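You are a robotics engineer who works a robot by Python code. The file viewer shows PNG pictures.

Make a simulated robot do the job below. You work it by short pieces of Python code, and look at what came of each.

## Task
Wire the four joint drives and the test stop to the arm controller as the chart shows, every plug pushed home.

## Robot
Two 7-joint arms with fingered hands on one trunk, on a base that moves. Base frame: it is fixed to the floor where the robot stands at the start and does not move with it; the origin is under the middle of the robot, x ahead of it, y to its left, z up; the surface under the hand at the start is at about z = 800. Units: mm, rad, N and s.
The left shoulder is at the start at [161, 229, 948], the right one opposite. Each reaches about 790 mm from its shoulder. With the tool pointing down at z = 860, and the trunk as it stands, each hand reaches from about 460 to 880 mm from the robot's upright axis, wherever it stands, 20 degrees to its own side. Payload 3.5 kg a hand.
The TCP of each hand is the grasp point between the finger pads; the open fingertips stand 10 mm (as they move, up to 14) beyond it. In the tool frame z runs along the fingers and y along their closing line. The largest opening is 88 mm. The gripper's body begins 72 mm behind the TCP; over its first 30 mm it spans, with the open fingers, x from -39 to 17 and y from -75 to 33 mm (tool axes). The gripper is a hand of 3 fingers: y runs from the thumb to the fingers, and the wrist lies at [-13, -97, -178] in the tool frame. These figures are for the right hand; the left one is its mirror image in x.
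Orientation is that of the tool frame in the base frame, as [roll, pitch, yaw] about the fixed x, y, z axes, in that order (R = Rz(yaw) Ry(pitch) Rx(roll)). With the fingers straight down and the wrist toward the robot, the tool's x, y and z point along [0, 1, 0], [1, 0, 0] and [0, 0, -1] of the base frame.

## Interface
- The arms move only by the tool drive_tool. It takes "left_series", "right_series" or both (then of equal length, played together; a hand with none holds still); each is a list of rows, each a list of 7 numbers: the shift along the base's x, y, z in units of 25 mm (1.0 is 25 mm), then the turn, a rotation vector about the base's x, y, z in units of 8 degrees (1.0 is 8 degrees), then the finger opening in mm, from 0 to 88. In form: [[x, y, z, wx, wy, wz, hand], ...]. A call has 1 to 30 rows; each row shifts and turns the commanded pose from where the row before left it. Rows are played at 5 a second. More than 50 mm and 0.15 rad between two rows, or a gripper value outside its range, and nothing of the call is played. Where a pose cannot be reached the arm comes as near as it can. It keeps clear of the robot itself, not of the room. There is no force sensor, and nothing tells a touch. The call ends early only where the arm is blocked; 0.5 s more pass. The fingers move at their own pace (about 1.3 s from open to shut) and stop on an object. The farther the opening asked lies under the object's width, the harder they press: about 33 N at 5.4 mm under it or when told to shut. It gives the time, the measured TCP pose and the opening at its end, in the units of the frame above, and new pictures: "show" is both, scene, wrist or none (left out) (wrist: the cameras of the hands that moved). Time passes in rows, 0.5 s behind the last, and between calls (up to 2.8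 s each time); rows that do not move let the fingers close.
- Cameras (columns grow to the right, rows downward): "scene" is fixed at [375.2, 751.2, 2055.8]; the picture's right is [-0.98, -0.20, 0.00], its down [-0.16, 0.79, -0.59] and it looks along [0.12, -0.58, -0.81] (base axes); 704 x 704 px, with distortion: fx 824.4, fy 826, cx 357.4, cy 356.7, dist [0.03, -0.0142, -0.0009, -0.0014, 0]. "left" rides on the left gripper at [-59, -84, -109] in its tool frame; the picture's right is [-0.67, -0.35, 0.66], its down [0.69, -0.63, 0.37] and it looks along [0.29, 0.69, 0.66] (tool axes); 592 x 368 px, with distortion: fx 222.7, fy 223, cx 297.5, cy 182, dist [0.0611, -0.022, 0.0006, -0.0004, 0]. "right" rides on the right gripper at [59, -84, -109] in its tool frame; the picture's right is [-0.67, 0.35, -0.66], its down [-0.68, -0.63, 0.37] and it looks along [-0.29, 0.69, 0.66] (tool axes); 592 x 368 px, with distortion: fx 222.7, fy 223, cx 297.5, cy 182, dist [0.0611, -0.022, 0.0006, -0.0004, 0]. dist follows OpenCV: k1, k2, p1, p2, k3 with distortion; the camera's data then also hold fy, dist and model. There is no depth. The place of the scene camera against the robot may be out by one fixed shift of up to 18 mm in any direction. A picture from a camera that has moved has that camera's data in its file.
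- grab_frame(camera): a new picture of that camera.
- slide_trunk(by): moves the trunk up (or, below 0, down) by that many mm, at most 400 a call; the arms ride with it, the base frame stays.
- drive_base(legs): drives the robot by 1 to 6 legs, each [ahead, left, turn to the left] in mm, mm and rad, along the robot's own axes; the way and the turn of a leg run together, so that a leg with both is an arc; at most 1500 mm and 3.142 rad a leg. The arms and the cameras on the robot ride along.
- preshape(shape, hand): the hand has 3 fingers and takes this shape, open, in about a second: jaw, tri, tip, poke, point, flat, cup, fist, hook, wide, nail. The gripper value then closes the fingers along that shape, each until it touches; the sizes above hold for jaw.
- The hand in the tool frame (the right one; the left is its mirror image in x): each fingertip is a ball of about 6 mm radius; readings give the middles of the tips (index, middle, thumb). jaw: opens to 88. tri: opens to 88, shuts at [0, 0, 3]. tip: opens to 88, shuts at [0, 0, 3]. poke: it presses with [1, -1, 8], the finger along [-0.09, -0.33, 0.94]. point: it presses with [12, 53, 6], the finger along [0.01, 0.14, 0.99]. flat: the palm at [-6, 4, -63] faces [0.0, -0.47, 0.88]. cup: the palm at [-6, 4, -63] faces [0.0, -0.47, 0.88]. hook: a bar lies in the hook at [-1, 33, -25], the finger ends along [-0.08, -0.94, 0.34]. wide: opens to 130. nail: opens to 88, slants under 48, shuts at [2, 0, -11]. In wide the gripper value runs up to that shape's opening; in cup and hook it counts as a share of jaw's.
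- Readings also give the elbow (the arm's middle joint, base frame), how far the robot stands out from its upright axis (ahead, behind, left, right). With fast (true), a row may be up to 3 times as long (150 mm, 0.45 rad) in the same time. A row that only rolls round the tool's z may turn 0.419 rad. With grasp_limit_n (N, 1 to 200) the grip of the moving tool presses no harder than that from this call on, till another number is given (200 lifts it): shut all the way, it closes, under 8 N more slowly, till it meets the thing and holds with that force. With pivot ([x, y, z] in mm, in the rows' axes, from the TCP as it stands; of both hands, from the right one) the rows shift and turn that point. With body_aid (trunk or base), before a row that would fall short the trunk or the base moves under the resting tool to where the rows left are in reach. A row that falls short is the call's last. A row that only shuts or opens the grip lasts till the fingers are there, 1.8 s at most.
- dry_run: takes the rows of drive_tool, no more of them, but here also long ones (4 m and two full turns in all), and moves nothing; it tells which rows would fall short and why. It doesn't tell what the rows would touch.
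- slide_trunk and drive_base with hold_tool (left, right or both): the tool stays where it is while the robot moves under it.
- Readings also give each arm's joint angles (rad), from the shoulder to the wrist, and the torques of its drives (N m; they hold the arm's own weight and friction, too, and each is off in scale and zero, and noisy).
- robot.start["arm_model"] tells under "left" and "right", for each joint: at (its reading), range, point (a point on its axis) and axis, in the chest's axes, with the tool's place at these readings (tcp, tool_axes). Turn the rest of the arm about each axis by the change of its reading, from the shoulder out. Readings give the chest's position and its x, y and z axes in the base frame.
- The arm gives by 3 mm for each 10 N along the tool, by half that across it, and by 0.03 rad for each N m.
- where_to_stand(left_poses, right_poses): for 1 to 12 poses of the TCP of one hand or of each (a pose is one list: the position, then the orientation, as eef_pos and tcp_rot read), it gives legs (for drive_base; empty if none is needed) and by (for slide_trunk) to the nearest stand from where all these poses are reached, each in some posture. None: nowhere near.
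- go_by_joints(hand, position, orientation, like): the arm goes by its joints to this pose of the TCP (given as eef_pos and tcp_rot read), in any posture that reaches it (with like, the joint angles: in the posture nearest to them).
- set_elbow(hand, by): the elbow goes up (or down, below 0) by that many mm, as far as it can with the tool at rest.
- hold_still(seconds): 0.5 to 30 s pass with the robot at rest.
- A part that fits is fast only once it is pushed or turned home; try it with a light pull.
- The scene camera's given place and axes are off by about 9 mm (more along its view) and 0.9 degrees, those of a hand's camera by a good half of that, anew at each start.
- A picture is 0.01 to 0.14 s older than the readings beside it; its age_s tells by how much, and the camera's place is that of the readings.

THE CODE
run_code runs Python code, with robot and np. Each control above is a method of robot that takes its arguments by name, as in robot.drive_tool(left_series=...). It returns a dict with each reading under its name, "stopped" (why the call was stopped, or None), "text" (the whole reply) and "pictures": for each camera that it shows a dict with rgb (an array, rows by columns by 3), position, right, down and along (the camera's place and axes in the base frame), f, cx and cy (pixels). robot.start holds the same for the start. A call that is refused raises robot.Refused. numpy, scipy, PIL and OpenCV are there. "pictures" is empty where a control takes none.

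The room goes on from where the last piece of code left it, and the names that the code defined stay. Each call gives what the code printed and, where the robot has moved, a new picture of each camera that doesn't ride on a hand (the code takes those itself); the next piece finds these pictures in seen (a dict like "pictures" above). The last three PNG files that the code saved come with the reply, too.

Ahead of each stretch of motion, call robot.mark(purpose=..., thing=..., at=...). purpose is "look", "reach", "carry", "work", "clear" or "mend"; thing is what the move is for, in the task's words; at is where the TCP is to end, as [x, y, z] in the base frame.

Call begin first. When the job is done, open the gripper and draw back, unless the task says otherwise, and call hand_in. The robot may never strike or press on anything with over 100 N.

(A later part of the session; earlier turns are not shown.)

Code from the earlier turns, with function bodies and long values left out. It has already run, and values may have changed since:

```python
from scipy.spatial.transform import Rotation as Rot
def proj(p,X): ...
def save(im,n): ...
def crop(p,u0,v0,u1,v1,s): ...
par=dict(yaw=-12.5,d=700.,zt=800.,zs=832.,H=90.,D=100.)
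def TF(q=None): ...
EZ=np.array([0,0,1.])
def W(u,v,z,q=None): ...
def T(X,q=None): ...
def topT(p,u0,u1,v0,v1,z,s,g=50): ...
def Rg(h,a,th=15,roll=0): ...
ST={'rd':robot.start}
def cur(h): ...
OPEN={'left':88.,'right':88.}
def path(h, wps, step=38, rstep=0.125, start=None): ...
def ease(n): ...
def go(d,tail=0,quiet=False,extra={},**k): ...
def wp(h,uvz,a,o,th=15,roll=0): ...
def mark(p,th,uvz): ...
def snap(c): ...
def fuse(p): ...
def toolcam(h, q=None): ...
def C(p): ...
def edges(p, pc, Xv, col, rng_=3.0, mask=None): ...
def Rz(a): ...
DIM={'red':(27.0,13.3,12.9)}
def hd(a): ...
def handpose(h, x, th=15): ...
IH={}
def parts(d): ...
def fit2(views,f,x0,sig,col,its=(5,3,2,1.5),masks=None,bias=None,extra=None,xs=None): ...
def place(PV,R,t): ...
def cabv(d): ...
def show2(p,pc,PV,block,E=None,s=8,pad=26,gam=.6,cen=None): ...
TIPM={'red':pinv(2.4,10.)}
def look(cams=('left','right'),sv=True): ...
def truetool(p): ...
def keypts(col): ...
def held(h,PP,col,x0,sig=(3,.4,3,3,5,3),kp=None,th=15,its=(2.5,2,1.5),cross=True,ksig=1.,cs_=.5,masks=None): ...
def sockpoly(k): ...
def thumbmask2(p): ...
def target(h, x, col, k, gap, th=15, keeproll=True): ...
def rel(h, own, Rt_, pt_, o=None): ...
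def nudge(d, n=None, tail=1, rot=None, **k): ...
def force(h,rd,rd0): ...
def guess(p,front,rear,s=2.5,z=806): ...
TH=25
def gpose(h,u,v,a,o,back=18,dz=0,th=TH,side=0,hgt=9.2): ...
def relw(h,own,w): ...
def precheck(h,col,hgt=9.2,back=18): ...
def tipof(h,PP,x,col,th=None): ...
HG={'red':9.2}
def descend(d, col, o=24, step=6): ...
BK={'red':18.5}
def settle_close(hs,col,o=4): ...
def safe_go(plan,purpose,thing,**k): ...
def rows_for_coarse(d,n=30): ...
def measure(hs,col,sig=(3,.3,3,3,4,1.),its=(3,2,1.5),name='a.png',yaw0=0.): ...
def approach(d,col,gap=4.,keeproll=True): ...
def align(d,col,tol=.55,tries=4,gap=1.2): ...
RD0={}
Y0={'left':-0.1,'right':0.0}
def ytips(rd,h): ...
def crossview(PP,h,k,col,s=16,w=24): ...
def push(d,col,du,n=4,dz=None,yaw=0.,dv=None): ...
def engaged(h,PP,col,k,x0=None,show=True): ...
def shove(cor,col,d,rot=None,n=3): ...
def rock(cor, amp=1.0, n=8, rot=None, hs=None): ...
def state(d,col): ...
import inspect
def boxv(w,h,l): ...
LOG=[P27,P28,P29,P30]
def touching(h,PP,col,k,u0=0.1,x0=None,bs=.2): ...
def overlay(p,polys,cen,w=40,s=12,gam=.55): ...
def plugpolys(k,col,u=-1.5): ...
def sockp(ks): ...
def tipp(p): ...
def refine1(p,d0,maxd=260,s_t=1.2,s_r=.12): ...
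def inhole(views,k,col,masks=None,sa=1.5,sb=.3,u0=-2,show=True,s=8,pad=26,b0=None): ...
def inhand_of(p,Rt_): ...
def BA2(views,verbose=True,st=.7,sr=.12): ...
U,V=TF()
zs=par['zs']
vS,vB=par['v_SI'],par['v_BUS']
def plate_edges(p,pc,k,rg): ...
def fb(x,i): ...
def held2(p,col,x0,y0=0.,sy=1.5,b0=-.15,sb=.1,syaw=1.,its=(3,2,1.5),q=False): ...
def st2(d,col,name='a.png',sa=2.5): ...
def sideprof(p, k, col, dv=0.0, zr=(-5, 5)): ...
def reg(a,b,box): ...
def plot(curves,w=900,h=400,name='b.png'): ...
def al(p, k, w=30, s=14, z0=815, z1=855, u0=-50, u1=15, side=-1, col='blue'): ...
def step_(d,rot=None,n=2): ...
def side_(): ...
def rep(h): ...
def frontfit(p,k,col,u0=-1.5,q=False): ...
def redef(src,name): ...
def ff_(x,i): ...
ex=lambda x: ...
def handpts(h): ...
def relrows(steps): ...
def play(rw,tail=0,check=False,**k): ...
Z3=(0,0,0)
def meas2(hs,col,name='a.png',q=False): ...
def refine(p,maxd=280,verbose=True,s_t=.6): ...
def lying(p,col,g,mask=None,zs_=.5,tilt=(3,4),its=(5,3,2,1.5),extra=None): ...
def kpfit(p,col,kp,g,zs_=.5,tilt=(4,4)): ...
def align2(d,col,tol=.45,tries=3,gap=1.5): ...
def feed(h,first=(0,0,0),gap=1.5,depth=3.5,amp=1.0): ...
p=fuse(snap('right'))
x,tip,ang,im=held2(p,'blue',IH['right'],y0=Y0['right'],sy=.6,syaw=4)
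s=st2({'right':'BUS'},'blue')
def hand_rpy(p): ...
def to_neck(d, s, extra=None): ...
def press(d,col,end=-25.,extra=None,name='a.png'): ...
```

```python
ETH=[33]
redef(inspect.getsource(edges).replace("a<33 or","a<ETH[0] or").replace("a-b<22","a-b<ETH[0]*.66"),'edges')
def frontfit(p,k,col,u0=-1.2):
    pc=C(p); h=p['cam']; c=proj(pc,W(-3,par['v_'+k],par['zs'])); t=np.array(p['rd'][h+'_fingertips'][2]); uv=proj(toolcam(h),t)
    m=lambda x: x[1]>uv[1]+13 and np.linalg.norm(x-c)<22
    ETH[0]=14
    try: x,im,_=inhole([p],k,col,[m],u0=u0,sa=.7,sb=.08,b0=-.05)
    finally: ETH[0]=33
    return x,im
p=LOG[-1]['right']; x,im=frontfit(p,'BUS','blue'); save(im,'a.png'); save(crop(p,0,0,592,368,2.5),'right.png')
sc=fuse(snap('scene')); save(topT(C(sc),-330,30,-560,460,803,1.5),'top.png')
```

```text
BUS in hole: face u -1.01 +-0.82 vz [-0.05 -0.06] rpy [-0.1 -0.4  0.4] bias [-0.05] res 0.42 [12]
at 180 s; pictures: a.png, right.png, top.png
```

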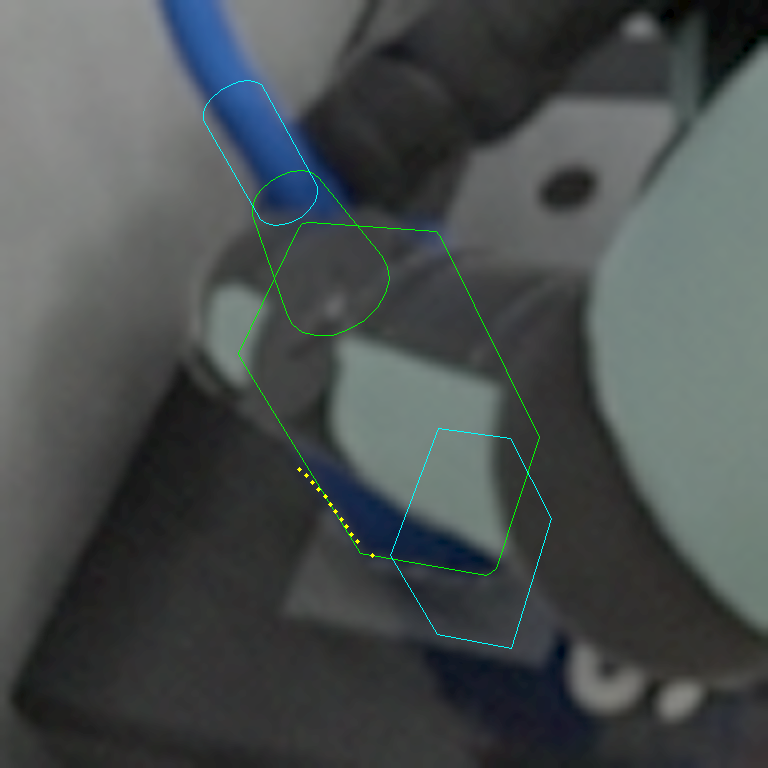

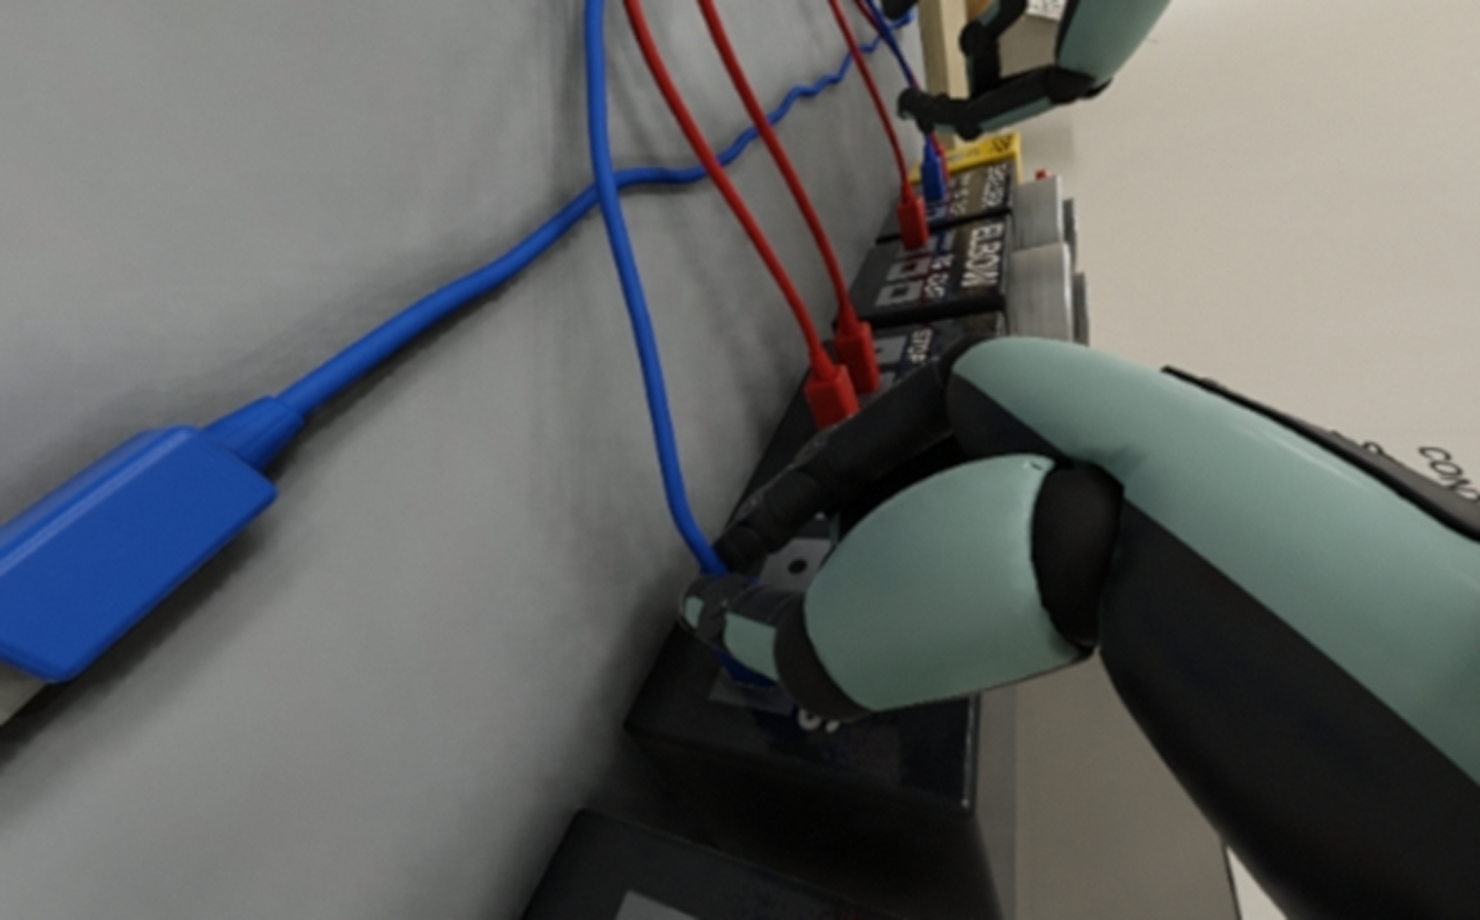

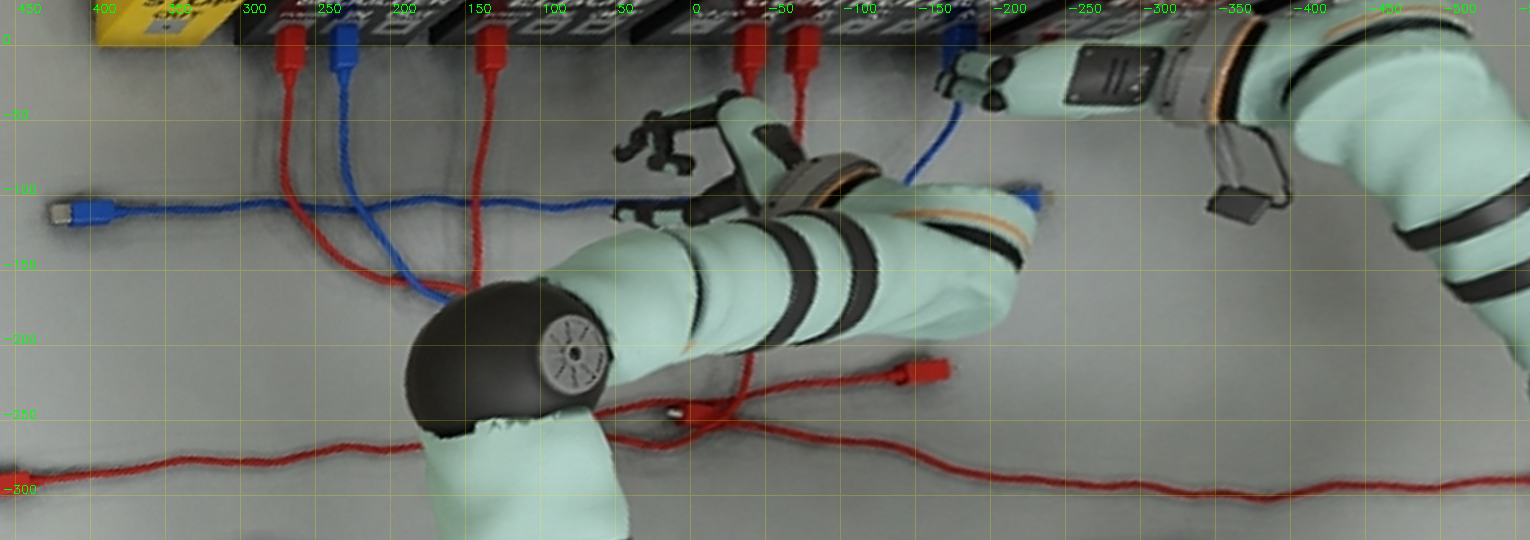

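```python
g=guess(p,(10,610),(225,460),z=808); print(g)
x,im=lying(p,'blue',g,its=(10,6,4,2),tilt=(1,1)); save(im,'b.png'); XF=x
def release(hs,F=25.):
    return {h:relrows([((-9,0,0),Z3,3,1),((-4,0,0),Z3,24,1),((-2,0,8),Z3,24,1),((-5,0,16),Z3,24,1)]) for h in hs}
def after(h,rows,lag=(0,0,0)):
    # pose at which these rows will end
    R,t=cur(h); U,V=TF(); t=t+U*lag[0]+V*lag[1]+EZ*lag[2]+rows[:,:3].sum(0)*25
    for r_ in rows: R=Rot.from_rotvec(np.radians(r_[3:6]*8)).as_matrix()@R
    return R,t
def rows_from(h,start,o0,wps,step=38,rstep=.125,n=None):
    old=OPEN[h]; OPEN[h]=o0; f,L=path(h,wps,step,rstep,start=start); OPEN[h]=old
    n=n or int(np.ceil(L+(1.8 if L>6 else 1 if L>3 else 0)))
    while True:
        p_,r_,o=f(ease(n)); dp=np.diff(p_,axis=0); dr=(r_[1:]*r_[:-1].inv()).as_rotvec()
        if np.linalg.norm(dp,axis=1).max()<49 and np.linalg.norm(dr,axis=1).max()<.148: return np.c_[dp/25,np.degrees(dr)/8,o[1:]]
        n+=1
r0=release(['right'])['right']; st=after('right',r0,(9,0,0))
rw=np.r_[r0,rows_from('right',st,24,[wp('right',(-75,-185,872),hd(-48),24,TH),gpose('right',*XF[:3],24,back=18,dz=34,hgt=11.5)])]
print(len(rw)); print(robot.dry_run(right_series=rw.tolist())['text'])
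```

```text
(np.float64(-106.9576044792426), np.float64(-221.90288767498933), np.float64(-87.71957100410417))
blue lying [-105.97 -225.43  -84.79    1.05   -2.25   -0.7 ] sd [0.07 0.08 0.15 0.29 0.28 0.57] res 0.37 219 max u -98.8
18
every row is in reach
right fingertips at the last pose, as now bent (base frame): [[515.0, -337.0, 841.0], [508.0, -322.0, 890.0], [502.0, -334.0, 842.0]]
at 180 s; pictures: scene, b.png
```

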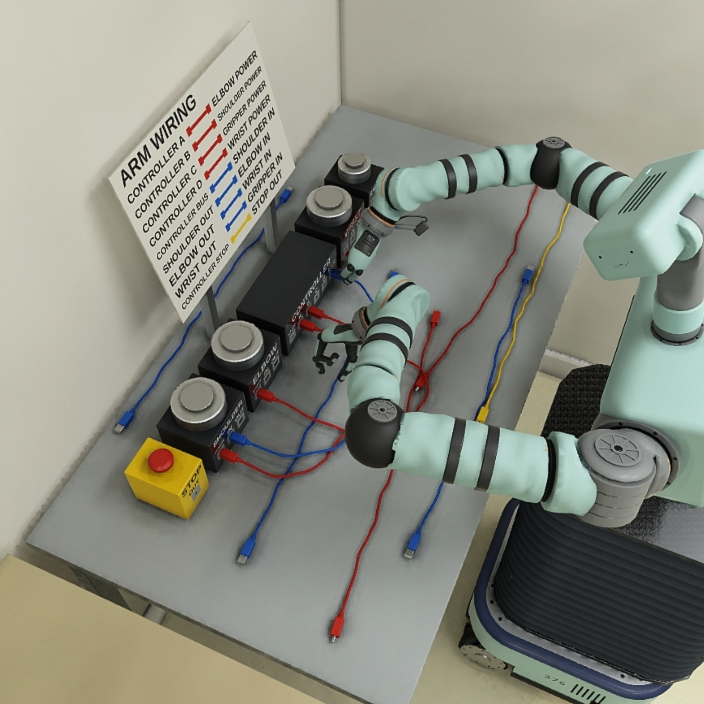

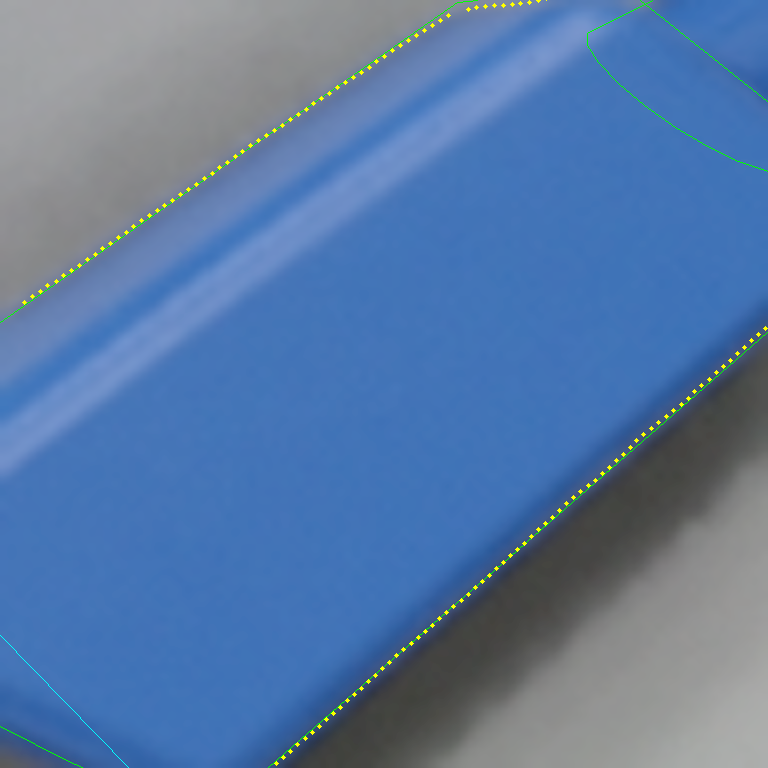

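```python
HG['blue']=11.7; HG['red']=11.7; ZT=800.0
rw=np.r_[r0,rows_from('right',st,24,[wp('right',(-75,-185,872),hd(-48),24,TH),gpose('right',*XF[:3],24,back=18,dz=26,hgt=11.5)])]
mark('reach','second blue cable, right plug',(-107,-207,812))
r=play({'right':rw},check=True)
p=fuse(snap('right')); refine(p); x,im=lying(p,'blue',XF,tilt=(1,1)); XF=x
def settle2(hs,col,o=2,lim=18):
    cor={}; ims=[]; cols=col if isinstance(col,dict) else {h:col for h in hs}
    for h in hs:
        c=cols[h]; p=fuse(snap(h)); refine(p,verbose=False); tz=T(truetool(p)[1])[2]
        x,im=held(h,{h:p},c,[BK[c],0,ZT+DIM[c][2]/2+.2-tz,0,0,0],sig=(4,4,.45,2,1.5,3),th=TH,cross=False,its=(5,3,2,1.5)); ims.append(im)
        a=np.arctan2(*(T(cur(h)[0]@Rg(h,[1,0,0],TH).T@[1,0,0]+W(0,0,0))[1::-1]))
        e=np.array([x[0]-BK[c],x[1],x[2]+4.9]); print('   off',e.round(1),'rpy in hand',x[3:6].round(1),'tcp z',tz.round(1))
        if abs(e[0])>6 or abs(e[1])>6 or abs(e[2])>4 or abs(x[5])>8: save(np.hstack(ims),'a.png'); print('   NOT CLOSED'); return None
        if abs(e[0])>2.5 or abs(e[1])>1.5 or abs(e[2])>0.9:
            e=np.sign(e)*np.clip(abs(e)-.3,0,None); cor[h]=np.array((e[0]*np.cos(a)-e[1]*np.sin(a),e[0]*np.sin(a)+e[1]*np.cos(a),e[2])); x[:3]-=e
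        IH[h]=np.array([x[0]-.5,0,x[2]+.4,x[3]/2,x[4],0])
    save(np.hstack(ims),'a.png')
    r=play({h:relrows(([(cor.get(h,Z3),Z3,OPEN[h],1)] if cor else [])+[(Z3,Z3,o,1)]) for h in hs},grasp_limit_n=lim)
    for h in hs: print(h,r[h+'_gripper_width'],r[h+'_fingertips'])
    return r
descend({'right':(p,XF)},'blue',step=7)
r=settle2(('right',),'blue')
```

```text
right refined [-0.25 -0.04 -0.72] [-0.09  0.11  0.05] n 149 / 157 ['BUS', 'C', 'D', 'WO', 'WP'] res 0.13 [122, 122, 122, 122, 122]
blue lying [-106.62 -225.21  -84.06    0.37   -0.29    0.58] sd [0.27 0.34 0.58 0.32 0.87 0.73] res 0.09 73 max u -99.4
right T [-106.7 -207.   810.7] open 25.9 elbow [-319. -416. 1030.] q [ 1.45  0.95 -1.31  1.92  1.24 -1.89  1.71]
  err right [ 1.4 -0.4 -2.1] [-0.3  0.1 -0.1]
right held [17.6  -1.21 -4.33 -0.51  1.15  0.48  0.    0.    0.   -0.1  -0.25] sd [0.64 0.43 0.41 1.32 0.73 0.8 ] res 0.14 [65] | tip [-105.73 -236.34  806.71] rpy [ -0.5   1.  -83.7]
   off [-0.9 -1.2  0.6] rpy in hand [-0.5  1.1  0.5] tcp z 811.2
right 8.8 [[0.4, 9.5, 3.1], [-7.5, -1.9, -44.6], [0.3, -10.8, 1.7]]
at 187 s; pictures: scene, a.png
```

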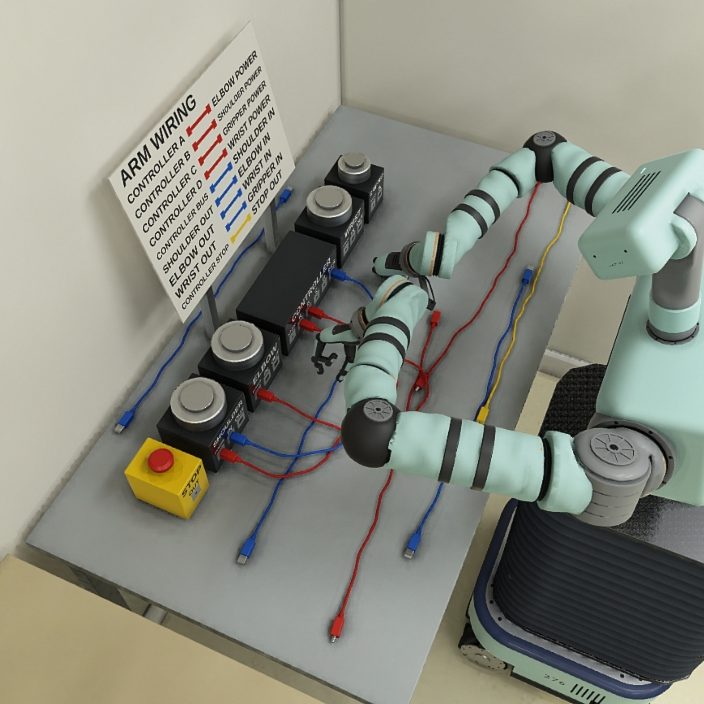

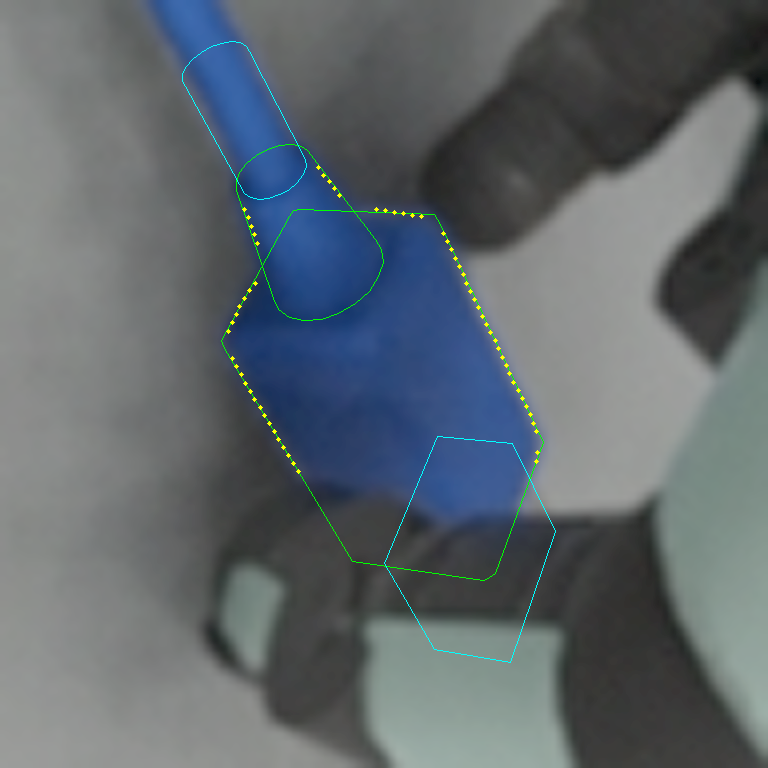

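```python
plan={'right':[wp('right',(-104,-240,819),hd(-85),2,TH),wp('right',(-92,-530,822),hd(-80),2,TH)]}
r=safe_go(plan,'carry','second blue cable, drawn out from under the others',step=24)
PP=look(('left','right','scene'),sv=False); refine(PP['left'])
save(crop(PP['left'],0,0,592,368,2.5),'left.png')
x,tip,ang,im=held2(PP['right'],'blue',IH['right'],y0=Y0['right'],sy=.6,syaw=2); IH['right']=x[:6]; save(im,'a.png'); print(ST['rd']['right_fingertips'])
```

```text
right T [ -92.1 -529.2  821. ] open 8.9 elbow [-466. -538. 1090.] q [ 1.16  1.6  -1.21  1.64  1.18 -0.8   0.63]
  err right [-0.1  0.8 -1. ] [0.4 0.2 0.1]
left refined [ 0.12 -0.04  0.31] [ 0.09 -0.05 -0.04] n 181 / 185 ['A', 'CS', 'EI', 'EO', 'EP'] res 0.13 [150, 150, 150, 150, 150]
right held [18.15  0.29 -4.81 -1.88  0.81  0.7  -0.11] sd [0.58 0.71 0.66 1.58 1.52 1.55 0.08] res 0.1 46 | tip [ -86.81 -558.15  816.3 ] rpy [ -2.    1.2 -79.1]
[[0.4, 9.5, 3.1], [-6.6, -1.6, -48.6], [0.3, -10.8, 1.7]]
at 191 s; pictures: scene, left.png, a.png
```

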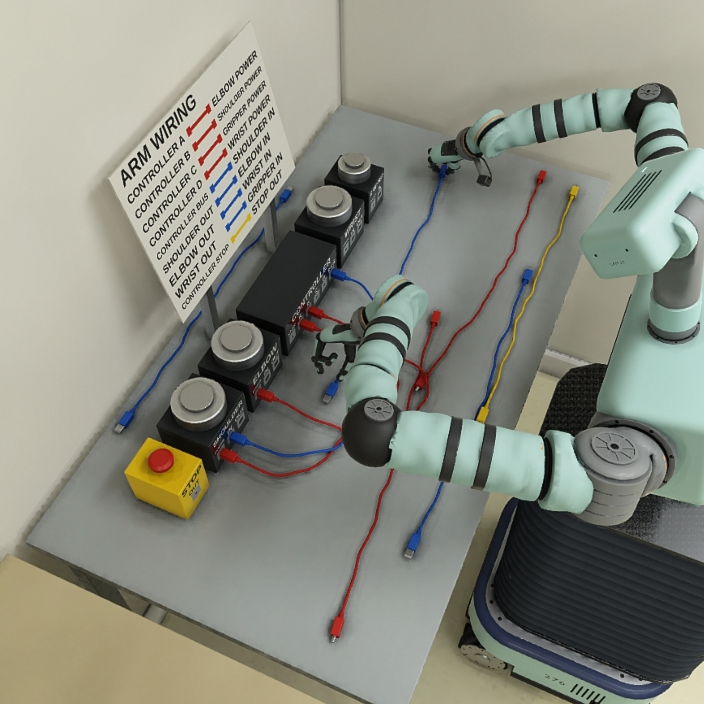

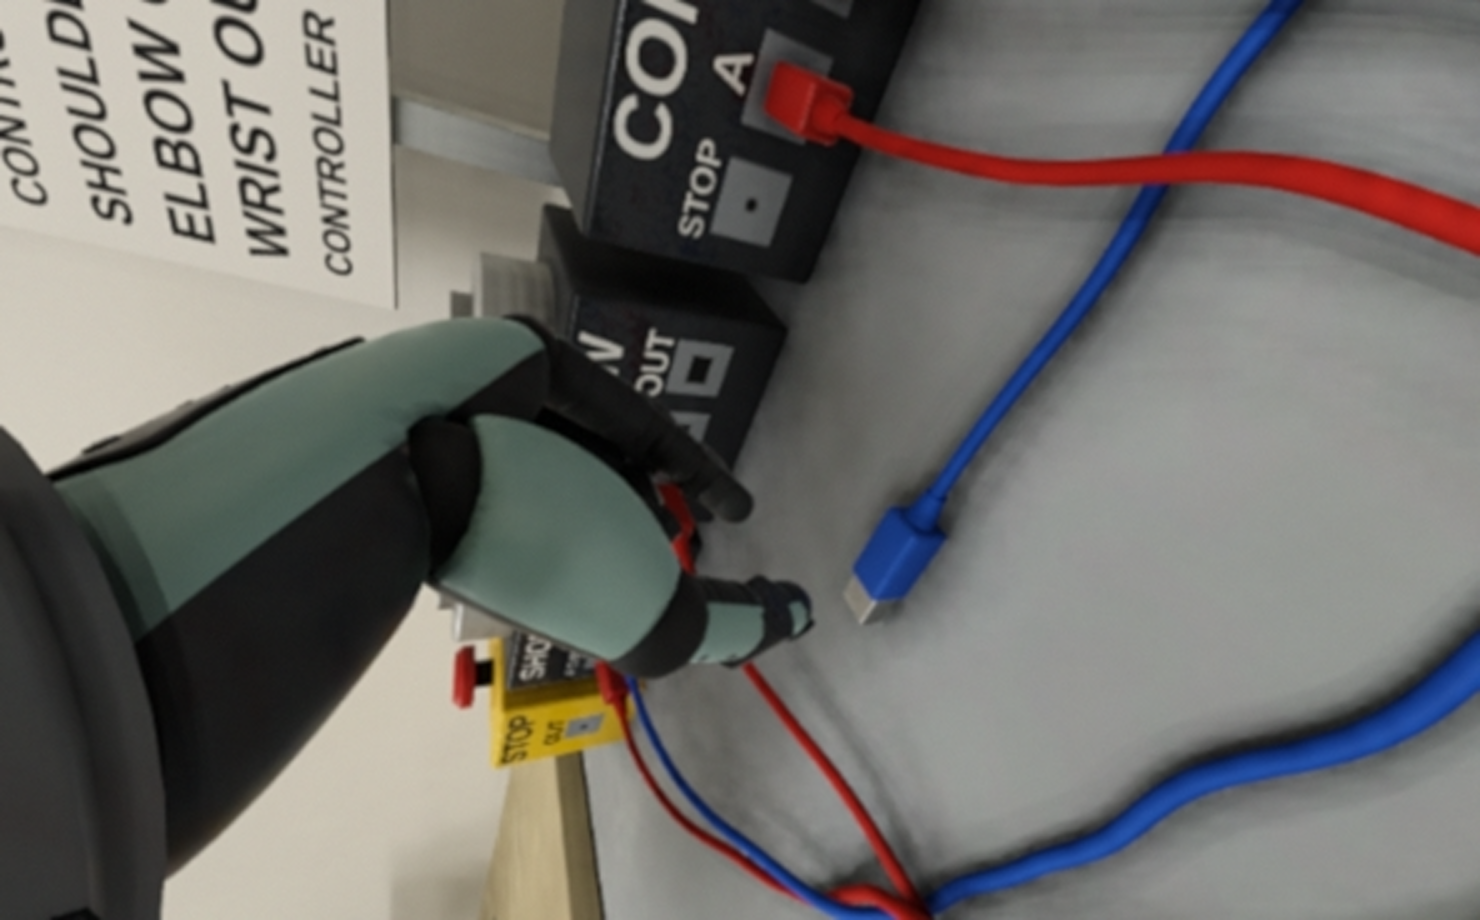

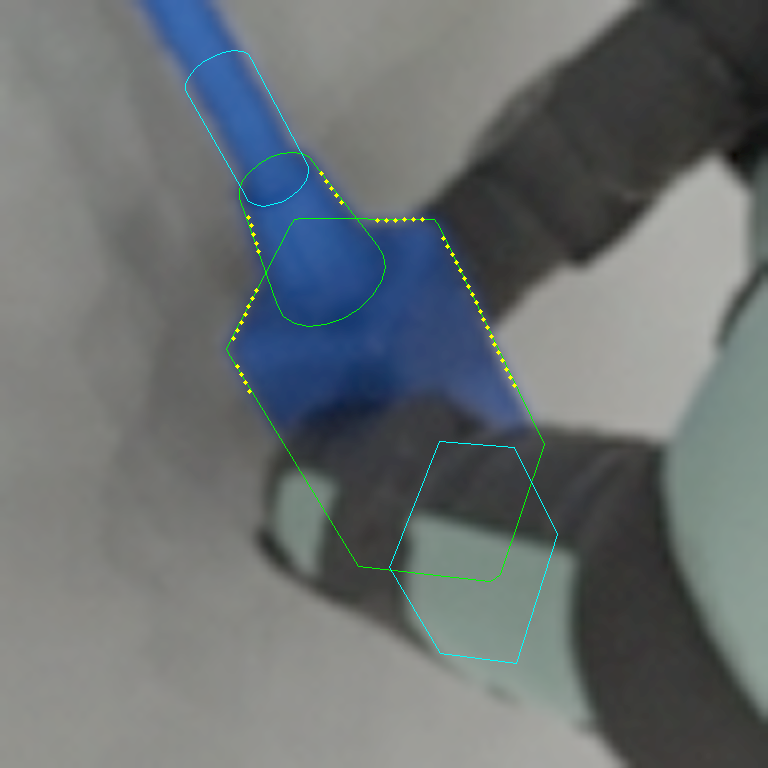

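```python
p=PP['left']; x,im=lying(p,'blue',guess(p,(877,583),(915,522),z=807),tilt=(1,1),its=(8,5,3,2,1.5)); save(im,'b.png')
mark('reach','second blue cable, left plug',(x[0],x[1]-18,812))
descend({'left':(p,x)},'blue',step=8)
r=settle2(('left',),'blue')
```

```text
blue lying [-108.31   90.66   90.39    0.11    0.31    0.34] sd [0.28 0.35 0.65 0.39 0.92 0.86] res 0.08 67 max u -102.3
left T [-106.5   70.8  813.1] open 22.3 elbow [-281.  277. 1064.] q [ 1.7   0.66 -1.54  1.71  1.46 -1.96  2.01]
  err left [ 2.1 -1.3  1.6] [-0.5  0.2  0.5]
left held [17.99  1.74 -4.99  0.07  0.48 -0.69  0.    0.    0.   -0.01 -0.25] sd [0.75 0.51 0.43 1.94 1.16 1.35] res 0.13 [49] | tip [-108.94  101.49  806.48] rpy [ 0.3  0.9 90.2]
   off [-0.5  1.7 -0.1] rpy in hand [ 0.1  0.5 -0.7] tcp z 811.8
left 7.7 [[-0.5, 9.4, 2.8], [6.9, -3.3, -44.0], [0.5, -9.6, 2.6]]
at 194 s; pictures: scene, b.png, a.png
```

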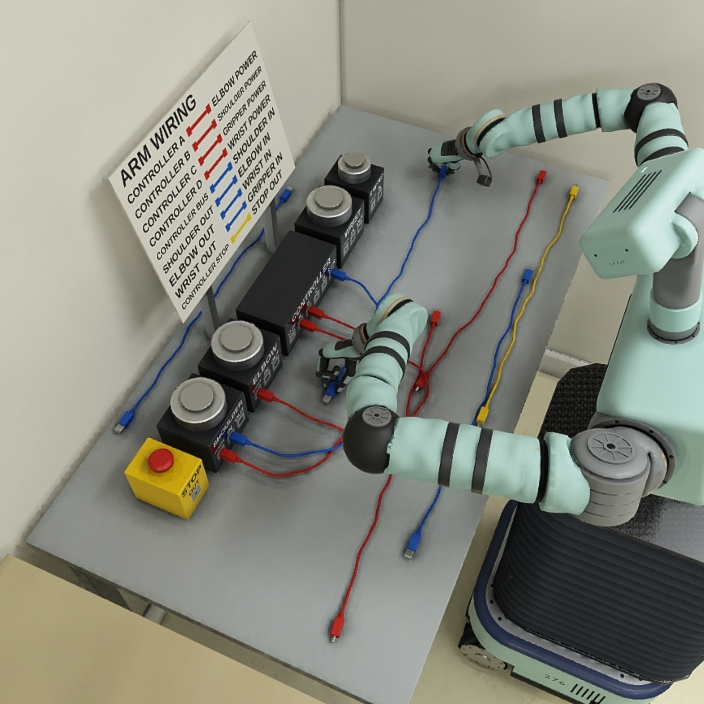

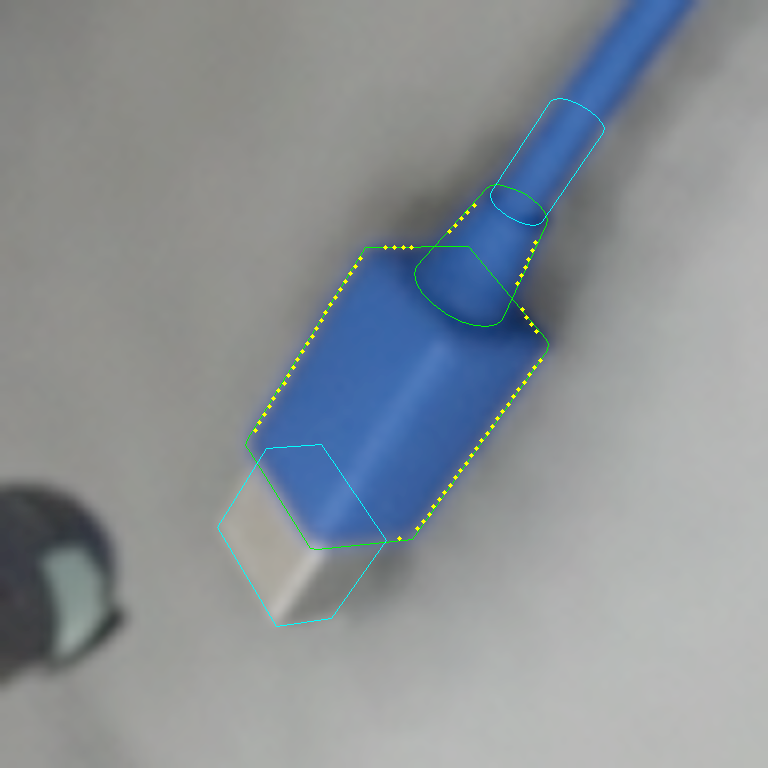

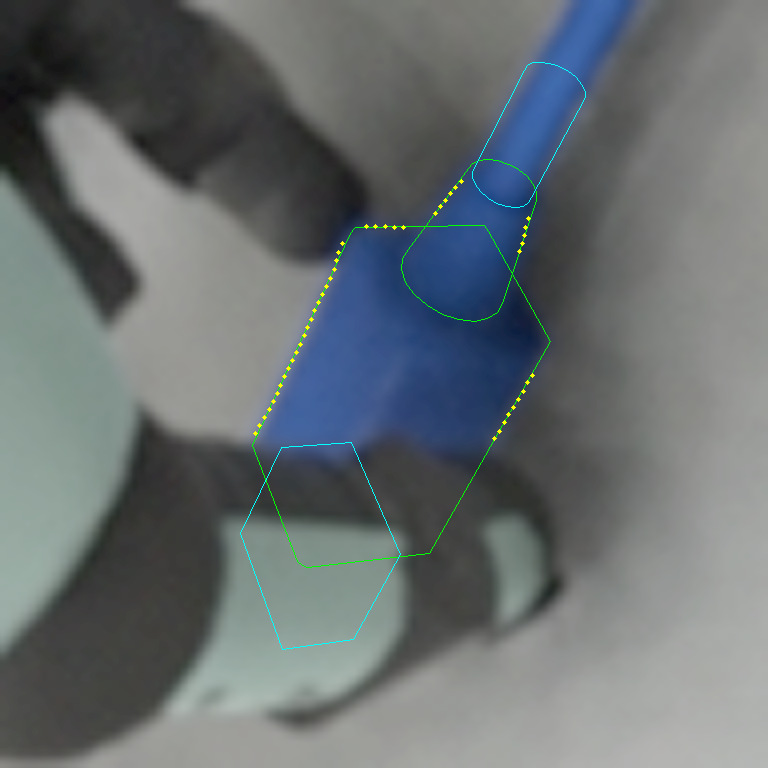

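```python
vL,vR=par['v_EO'],par['v_WI']
plan={'left':[wp('left',(-107,72,826),hd(84),2,TH),wp('left',(-88,80,840),hd(45),2,TH),wp('left',(-58,vL,842),hd(8),2,TH),wp('left',(-40,vL,zs+5),hd(0),2,TH)],
      'right':[wp('right',(-135,-470,850),hd(-62),2,TH),wp('right',(-150,-360,862),hd(-28),2,TH),wp('right',(-92,vR-15,850),hd(-3),2,TH),wp('right',(-40,vR,zs+5),hd(0),2,TH)]}
r=safe_go(plan,'carry','blue cable ELBOW OUT to WRIST IN',step=28)
D={'left':'EO','right':'WI'}
if r:
    PP,o=meas2(('left','right'),'blue'); LOG.append(PP); print(ST['rd']['left_fingertips'],ST['rd']['right_fingertips'])
    save(crop(PP['right'],0,0,592,368,2.5),'right.png')
```

```text
left T [-40.1  83.3 841.5] open 7.0 elbow [-317.  373. 1059.] q [ 1.56  0.98 -1.35  1.5   2.   -0.76 -0.8 ]
right T [ -37.5 -256.1  841.8] open 9.6 elbow [-366. -474. 1047.] q [ 1.35  1.19 -1.13  1.44  2.28 -0.95 -1.16]
  err left [-0.1  1.7  1.4] [-0.1  0.2 -0. ]
  err right [ 2.5 -0.6  1.7] [ 0.3 -0.3  0. ]
left held [18.25 -0.43 -3.97  0.74 -0.3   0.04 -0.18] sd [0.44 0.52 0.48 1.76 1.   0.95 0.08] res 0.14 37 | tip [-10.6   83.04 836.48] rpy [ 0.7 -0.1 -0. ]
right held [18.49  0.2  -5.17 -1.33  0.81  0.14 -0.09] sd [0.47 0.5  0.48 1.59 0.97 0.93 0.08] res 0.19 48 | tip [  -8.44 -257.75  835.79] rpy [-0.9  0.7  0. ]
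[[0.2, 11.8, 4.3], [6.9, -2.2, -48.7], [-1.1, -10.0, 2.6]] [[0.9, 9.1, 3.2], [-6.6, -1.6, -48.6], [-0.1, -11.2, 2.2]]
at 199 s; pictures: scene, a.png, right.png
```

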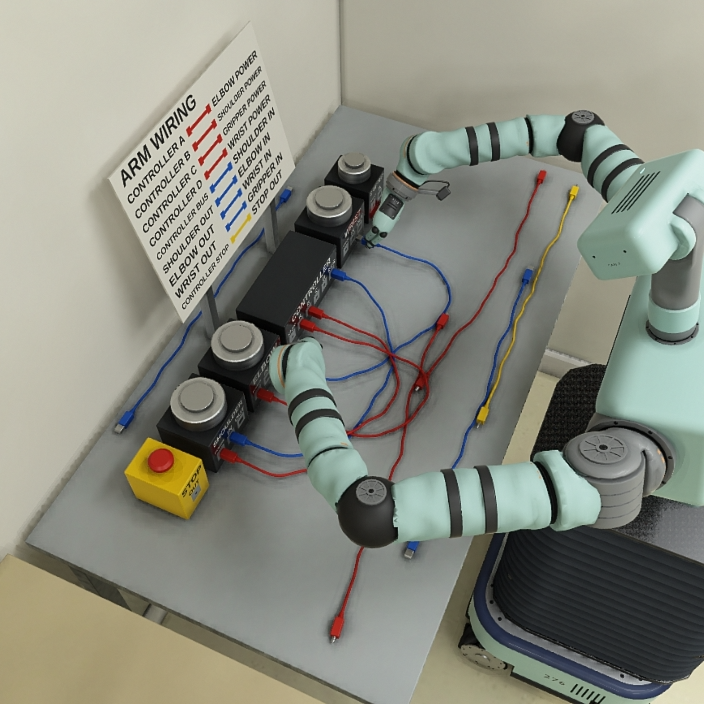

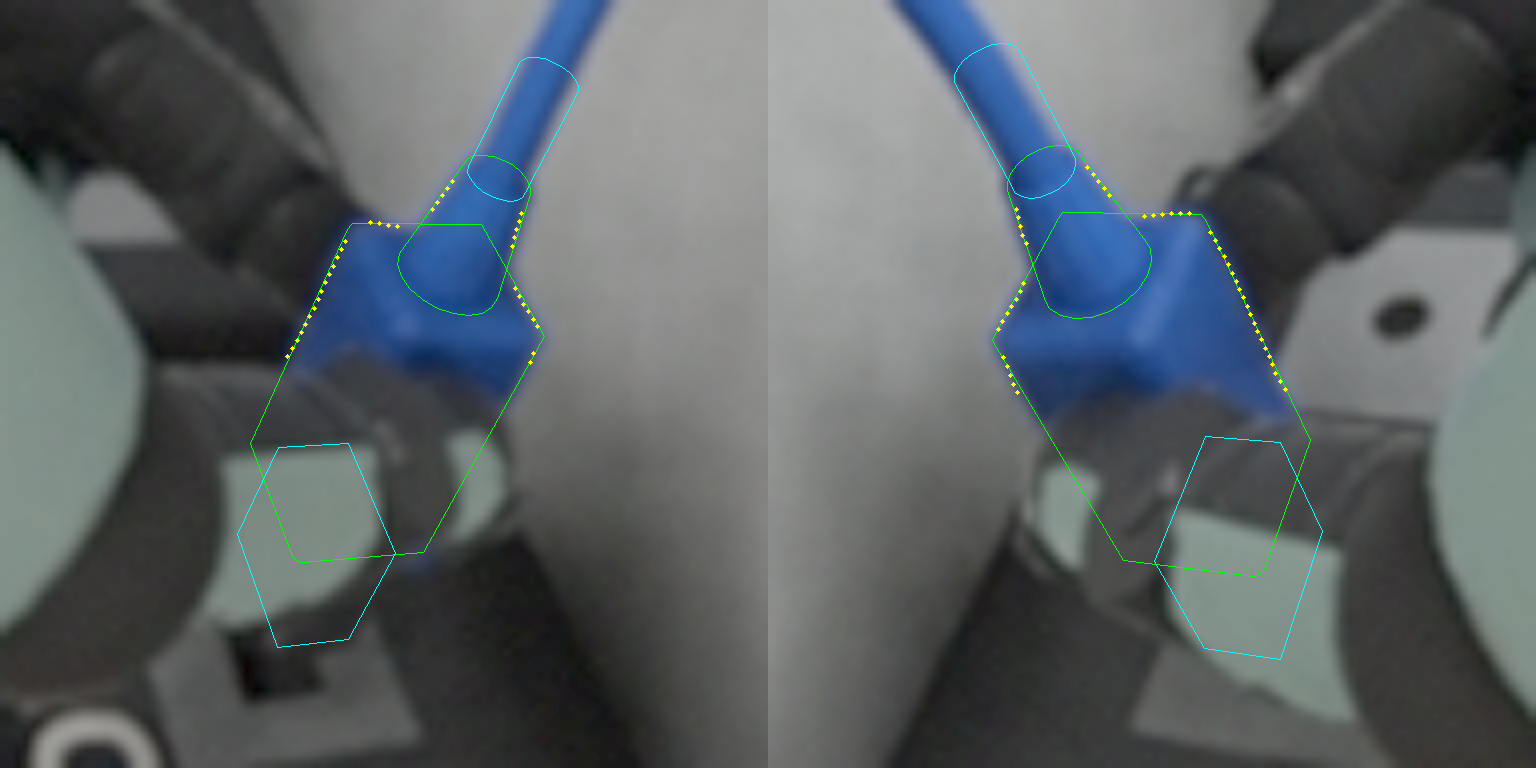

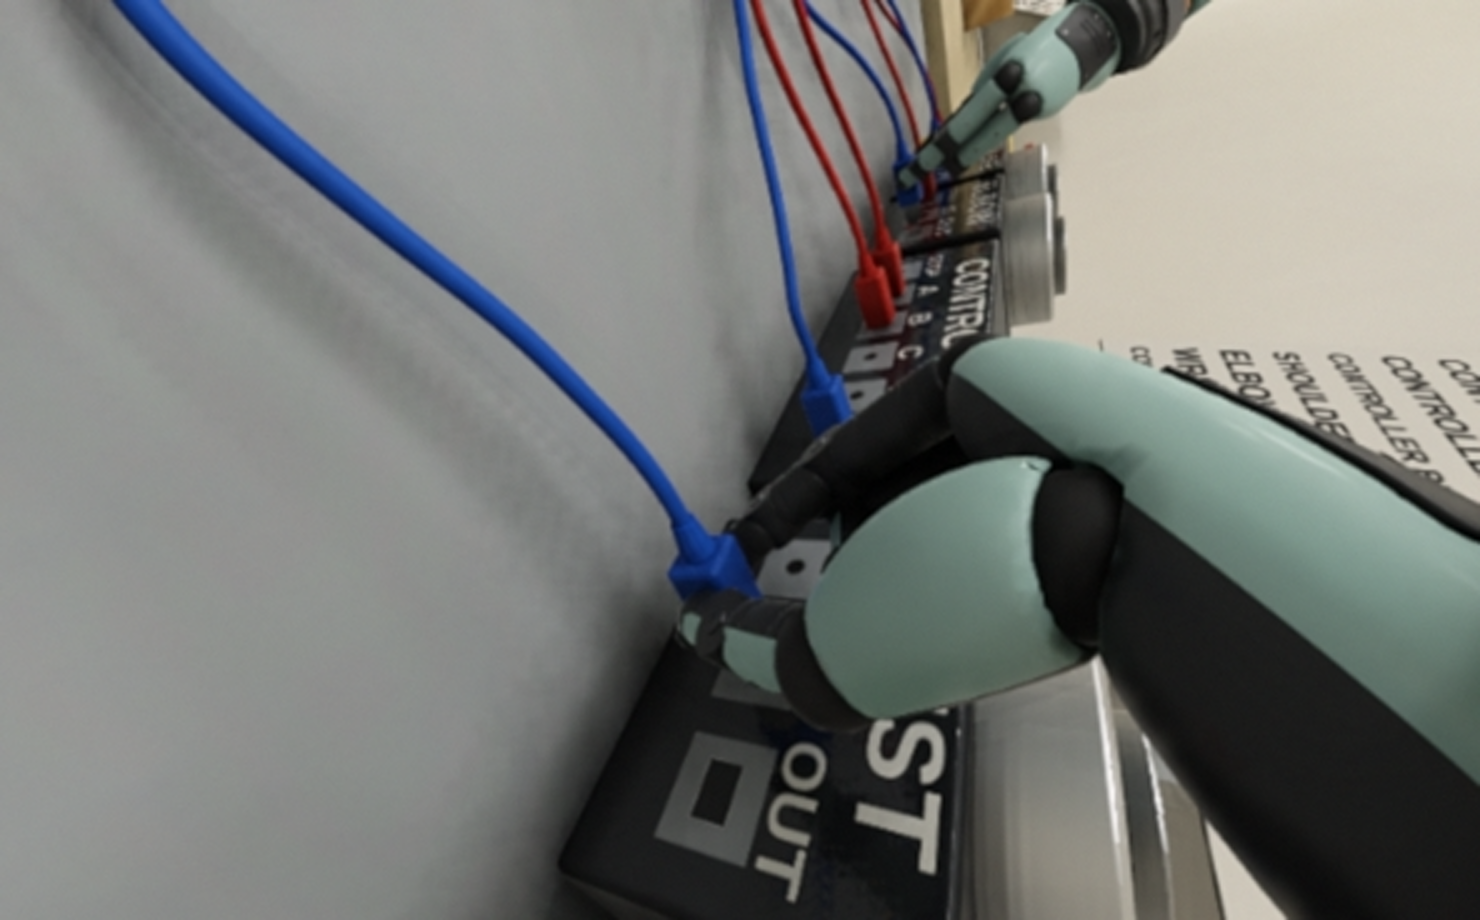

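```python
def approach2(d,col,PP,gap=2.8,keeproll=None):
    cols=col if isinstance(col,dict) else {h:col for h in d}
    return go({h:[rel(h,PP[h],*target(h,IH[h],cols[h],k,gap,th=TH,keeproll=cols[h]!='blue'))] for h,k in d.items()},step=5,rstep=.04,tail=1,quiet=True)
def enter(d,col,depth=4.5,amp=.9,tol=1.3):
    cols=col if isinstance(col,dict) else {h:col for h in d}
    PP,o,ok=align2(d,col,tol=tol,tries=2,gap=2.)
    if not ok: return None
    rw={}
    for h,k in d.items():
        tip=o[h][0]; e=np.array([0,par['v_'+k]-tip[1],par['zs']-tip[2]]); RD0[h]=ST['rd']; rw[h]=feed(h,e*.85,gap=-tip[0],depth=depth,amp=amp)
    play(rw); return probe(d,col)
def probe(d,col):
    cols=col if isinstance(col,dict) else {h:col for h in d}; PP=look(tuple(d),sv=False); ims=[]; out={}
    for h,k in d.items():
        p=PP[h]; refine(p,verbose=False); F=force(h,ST['rd'],RD0[h]); ft=ST['rd'][h+'_fingertips']
        x,tip,ang,im=held2(p,cols[h],IH[h],y0=Y0[h],sy=.6,syaw=4,q=True); IH[h]=x[:6]; ims.append(im); e=tip-[0,par['v_'+k],par['zs']]
        print('   ',h,k,'tip',e.round(2),'rpy',ang.round(1),'F',F,'in hand',x.round(1),'tips',ft[0],ft[2]); out[h]=(e,ang,F)
    save(np.hstack(ims),'a.png'); LOG.append(PP); return out
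mark('work','push blue plugs into ELBOW OUT and WRIST IN',(-27,vL,zs+4))
approach2(D,'blue',PP); o=enter(D,'blue')
```

```text
left EO to go [ 1.03 -0.14  0.92] rpy [ 1.6 -0.2 -0.1] in hand [18.2 -0.5 -4.   2.1 -0.2  0. ] plates 112 tips [0.2, 11.8, 4.3] [-1.1, -10.0, 2.6]
    right WI to go [ 0.94 -0.22  0.43] rpy [-0.9  0.2  0.2] in hand [18.4  0.3 -5.3 -1.7  1.   0.2] plates 143 tips [0.9, 9.1, 3.2] [-0.1, -11.2, 2.2]
    left EO tip [ 1.92 -0.06  0.4 ] rpy [1.6 0.4 0.7] F [ 3.2 -0.1 -0.8] in hand [17.3 -0.1 -4.1  2.1  0.4  0.8 -0.2] tips [0.2, 11.8, 4.3] [-0.5, -8.9, 2.5]
    right WI tip [-2.4  -0.58 -0.04] rpy [ 0.9  4.5 -2.7] F [ 9.6 -3.6  0. ] in hand [15.4 -0.5 -6.1 -0.1  5.2 -2.8 -0.1] tips [1.6, 10.1, 3.6] [3.6, -9.6, 1.6]
at 202 s; pictures: scene, a.png
```

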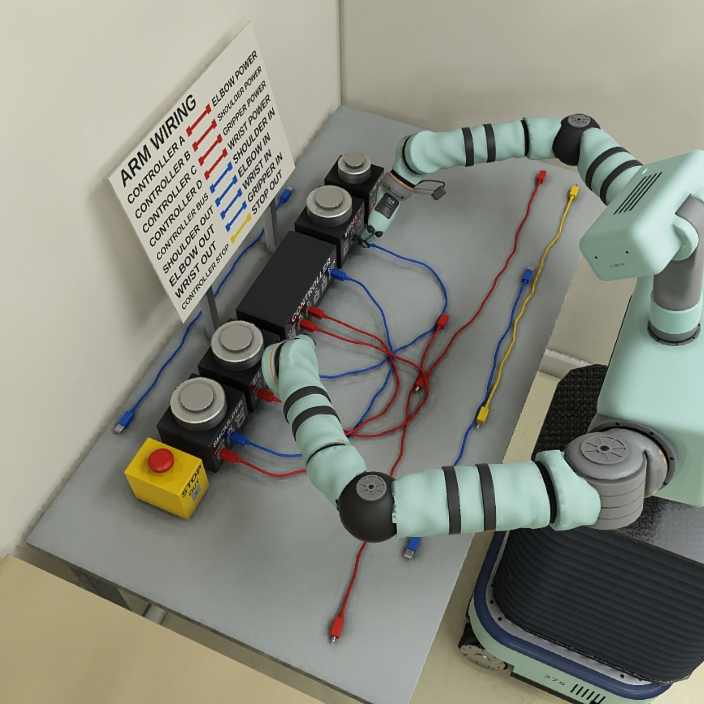

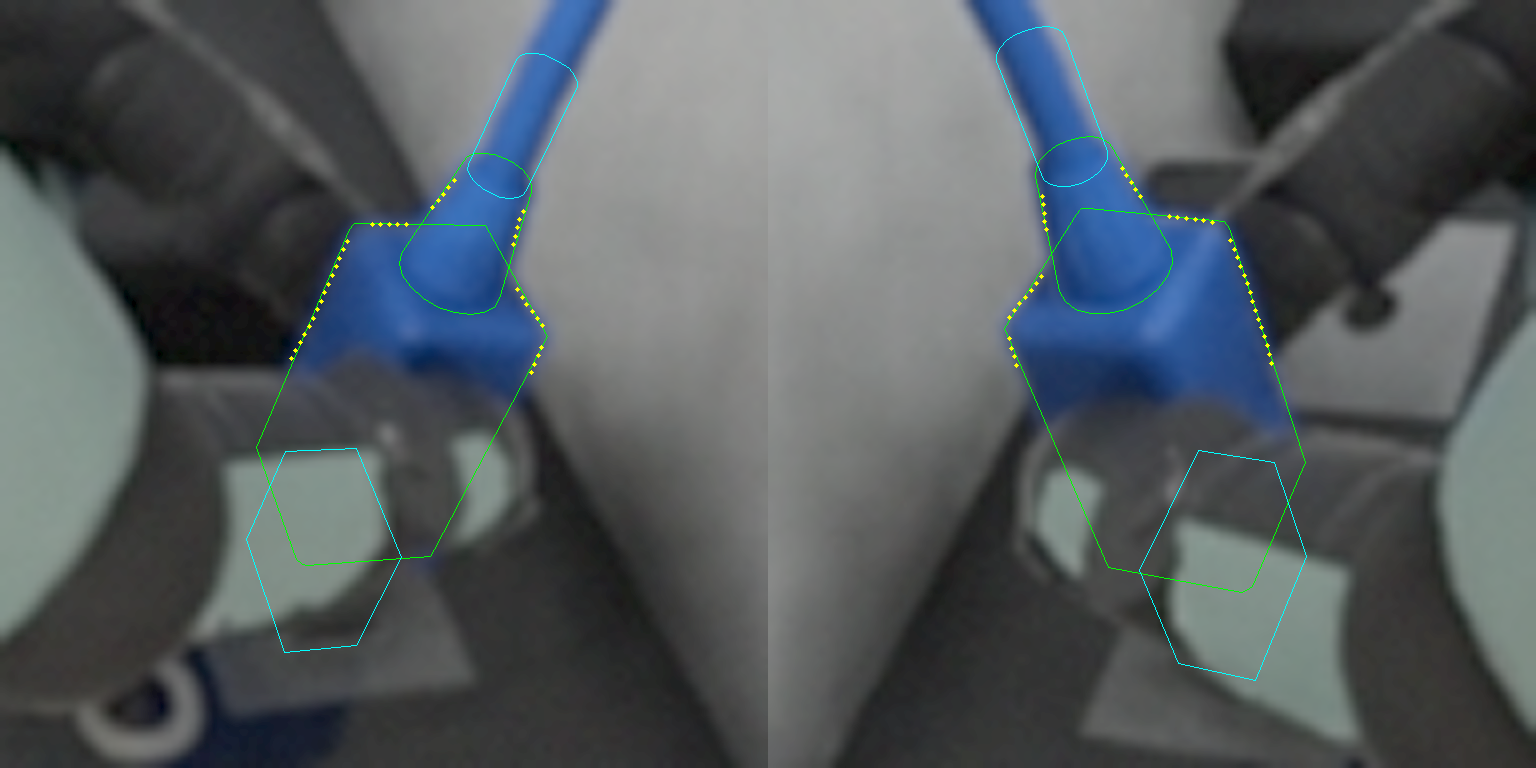

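```python
PP=LOG[-1]
def touching(h,PP,col,k,u0=0.15,bs=.12):
    own=PP[h]; Rt_,tt=truetool(own); d=DIM[col]; L=keypts(col)['tip'][0]
    def wpose(x): R,t=handpose(h,x,TH); return Rt_@R,Rt_@t+tt
    def f(x,i): R,t=wpose(x); return C(own),place(parts(d),R,t),place([cabv(d),TIPM[col]],R,t)
    def ex(x):
        R,t=wpose(x); return np.array([(((TIPM[col]@R.T+t)@U).max()-par['d']-u0)/.25,(x[1]-x[0]*np.radians(x[5])-Y0[h])/2])
    x,E,e,sd=fit2([own],f,np.r_[IH[h],-.1],[4,4,4,3,5,5,bs],col,its=(3,2,1.5),extra=ex,bias=lambda x,i:x[6],masks=[thumbmask2(own)])
    R,t=wpose(x); ang=Rot.from_matrix(Rz(-par['yaw'])@R).as_euler('xyz',degrees=True); tip=T(t+R[:,0]*L)-[0,par['v_'+k],par['zs']]
    print(h,k,'touching: tip off',tip.round(2),'rpy',ang.round(1),'in hand',x.round(2),'y at pinch',round(x[1]-x[0]*np.radians(x[5]),2),'res',round(e,2),'tcp',T(tt).round(1))
    return tip,ang,x,show2(own,*f(x,0),E[0])
tip,ang,x,im=touching('right',PP,'blue','WI')
print(T(truetool(LOG[-2]['right'])[1]))
R0,t0=truetool(PP['right']); R,t=handpose('right',x,TH); R,t=R0@R,R0@t+t0
save(im,'a.png'); save(overlay(PP['left'],sockp(['BUS','WP','WI','WO'])+[(X,(0,255,0),True) for X in place(parts(DIM['blue'])+[TIPM['blue']],R,t)]+tipp(PP['right'])[:1],(-15,-255,836),w=24,s=16),'b.png')
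```

```text
right WI touching: tip off [-0.64 -0.41 -0.23] rpy [ 1.8  2.5 -5. ] in hand [17.17  0.18 -6.73  0.82  3.15 -5.1   0.02] y at pinch 1.71 res 0.24 tcp [ -29.8 -255.1  841.9]
[ -33.44 -255.63  839.69]
at 202 s; pictures: a.png, b.png
```

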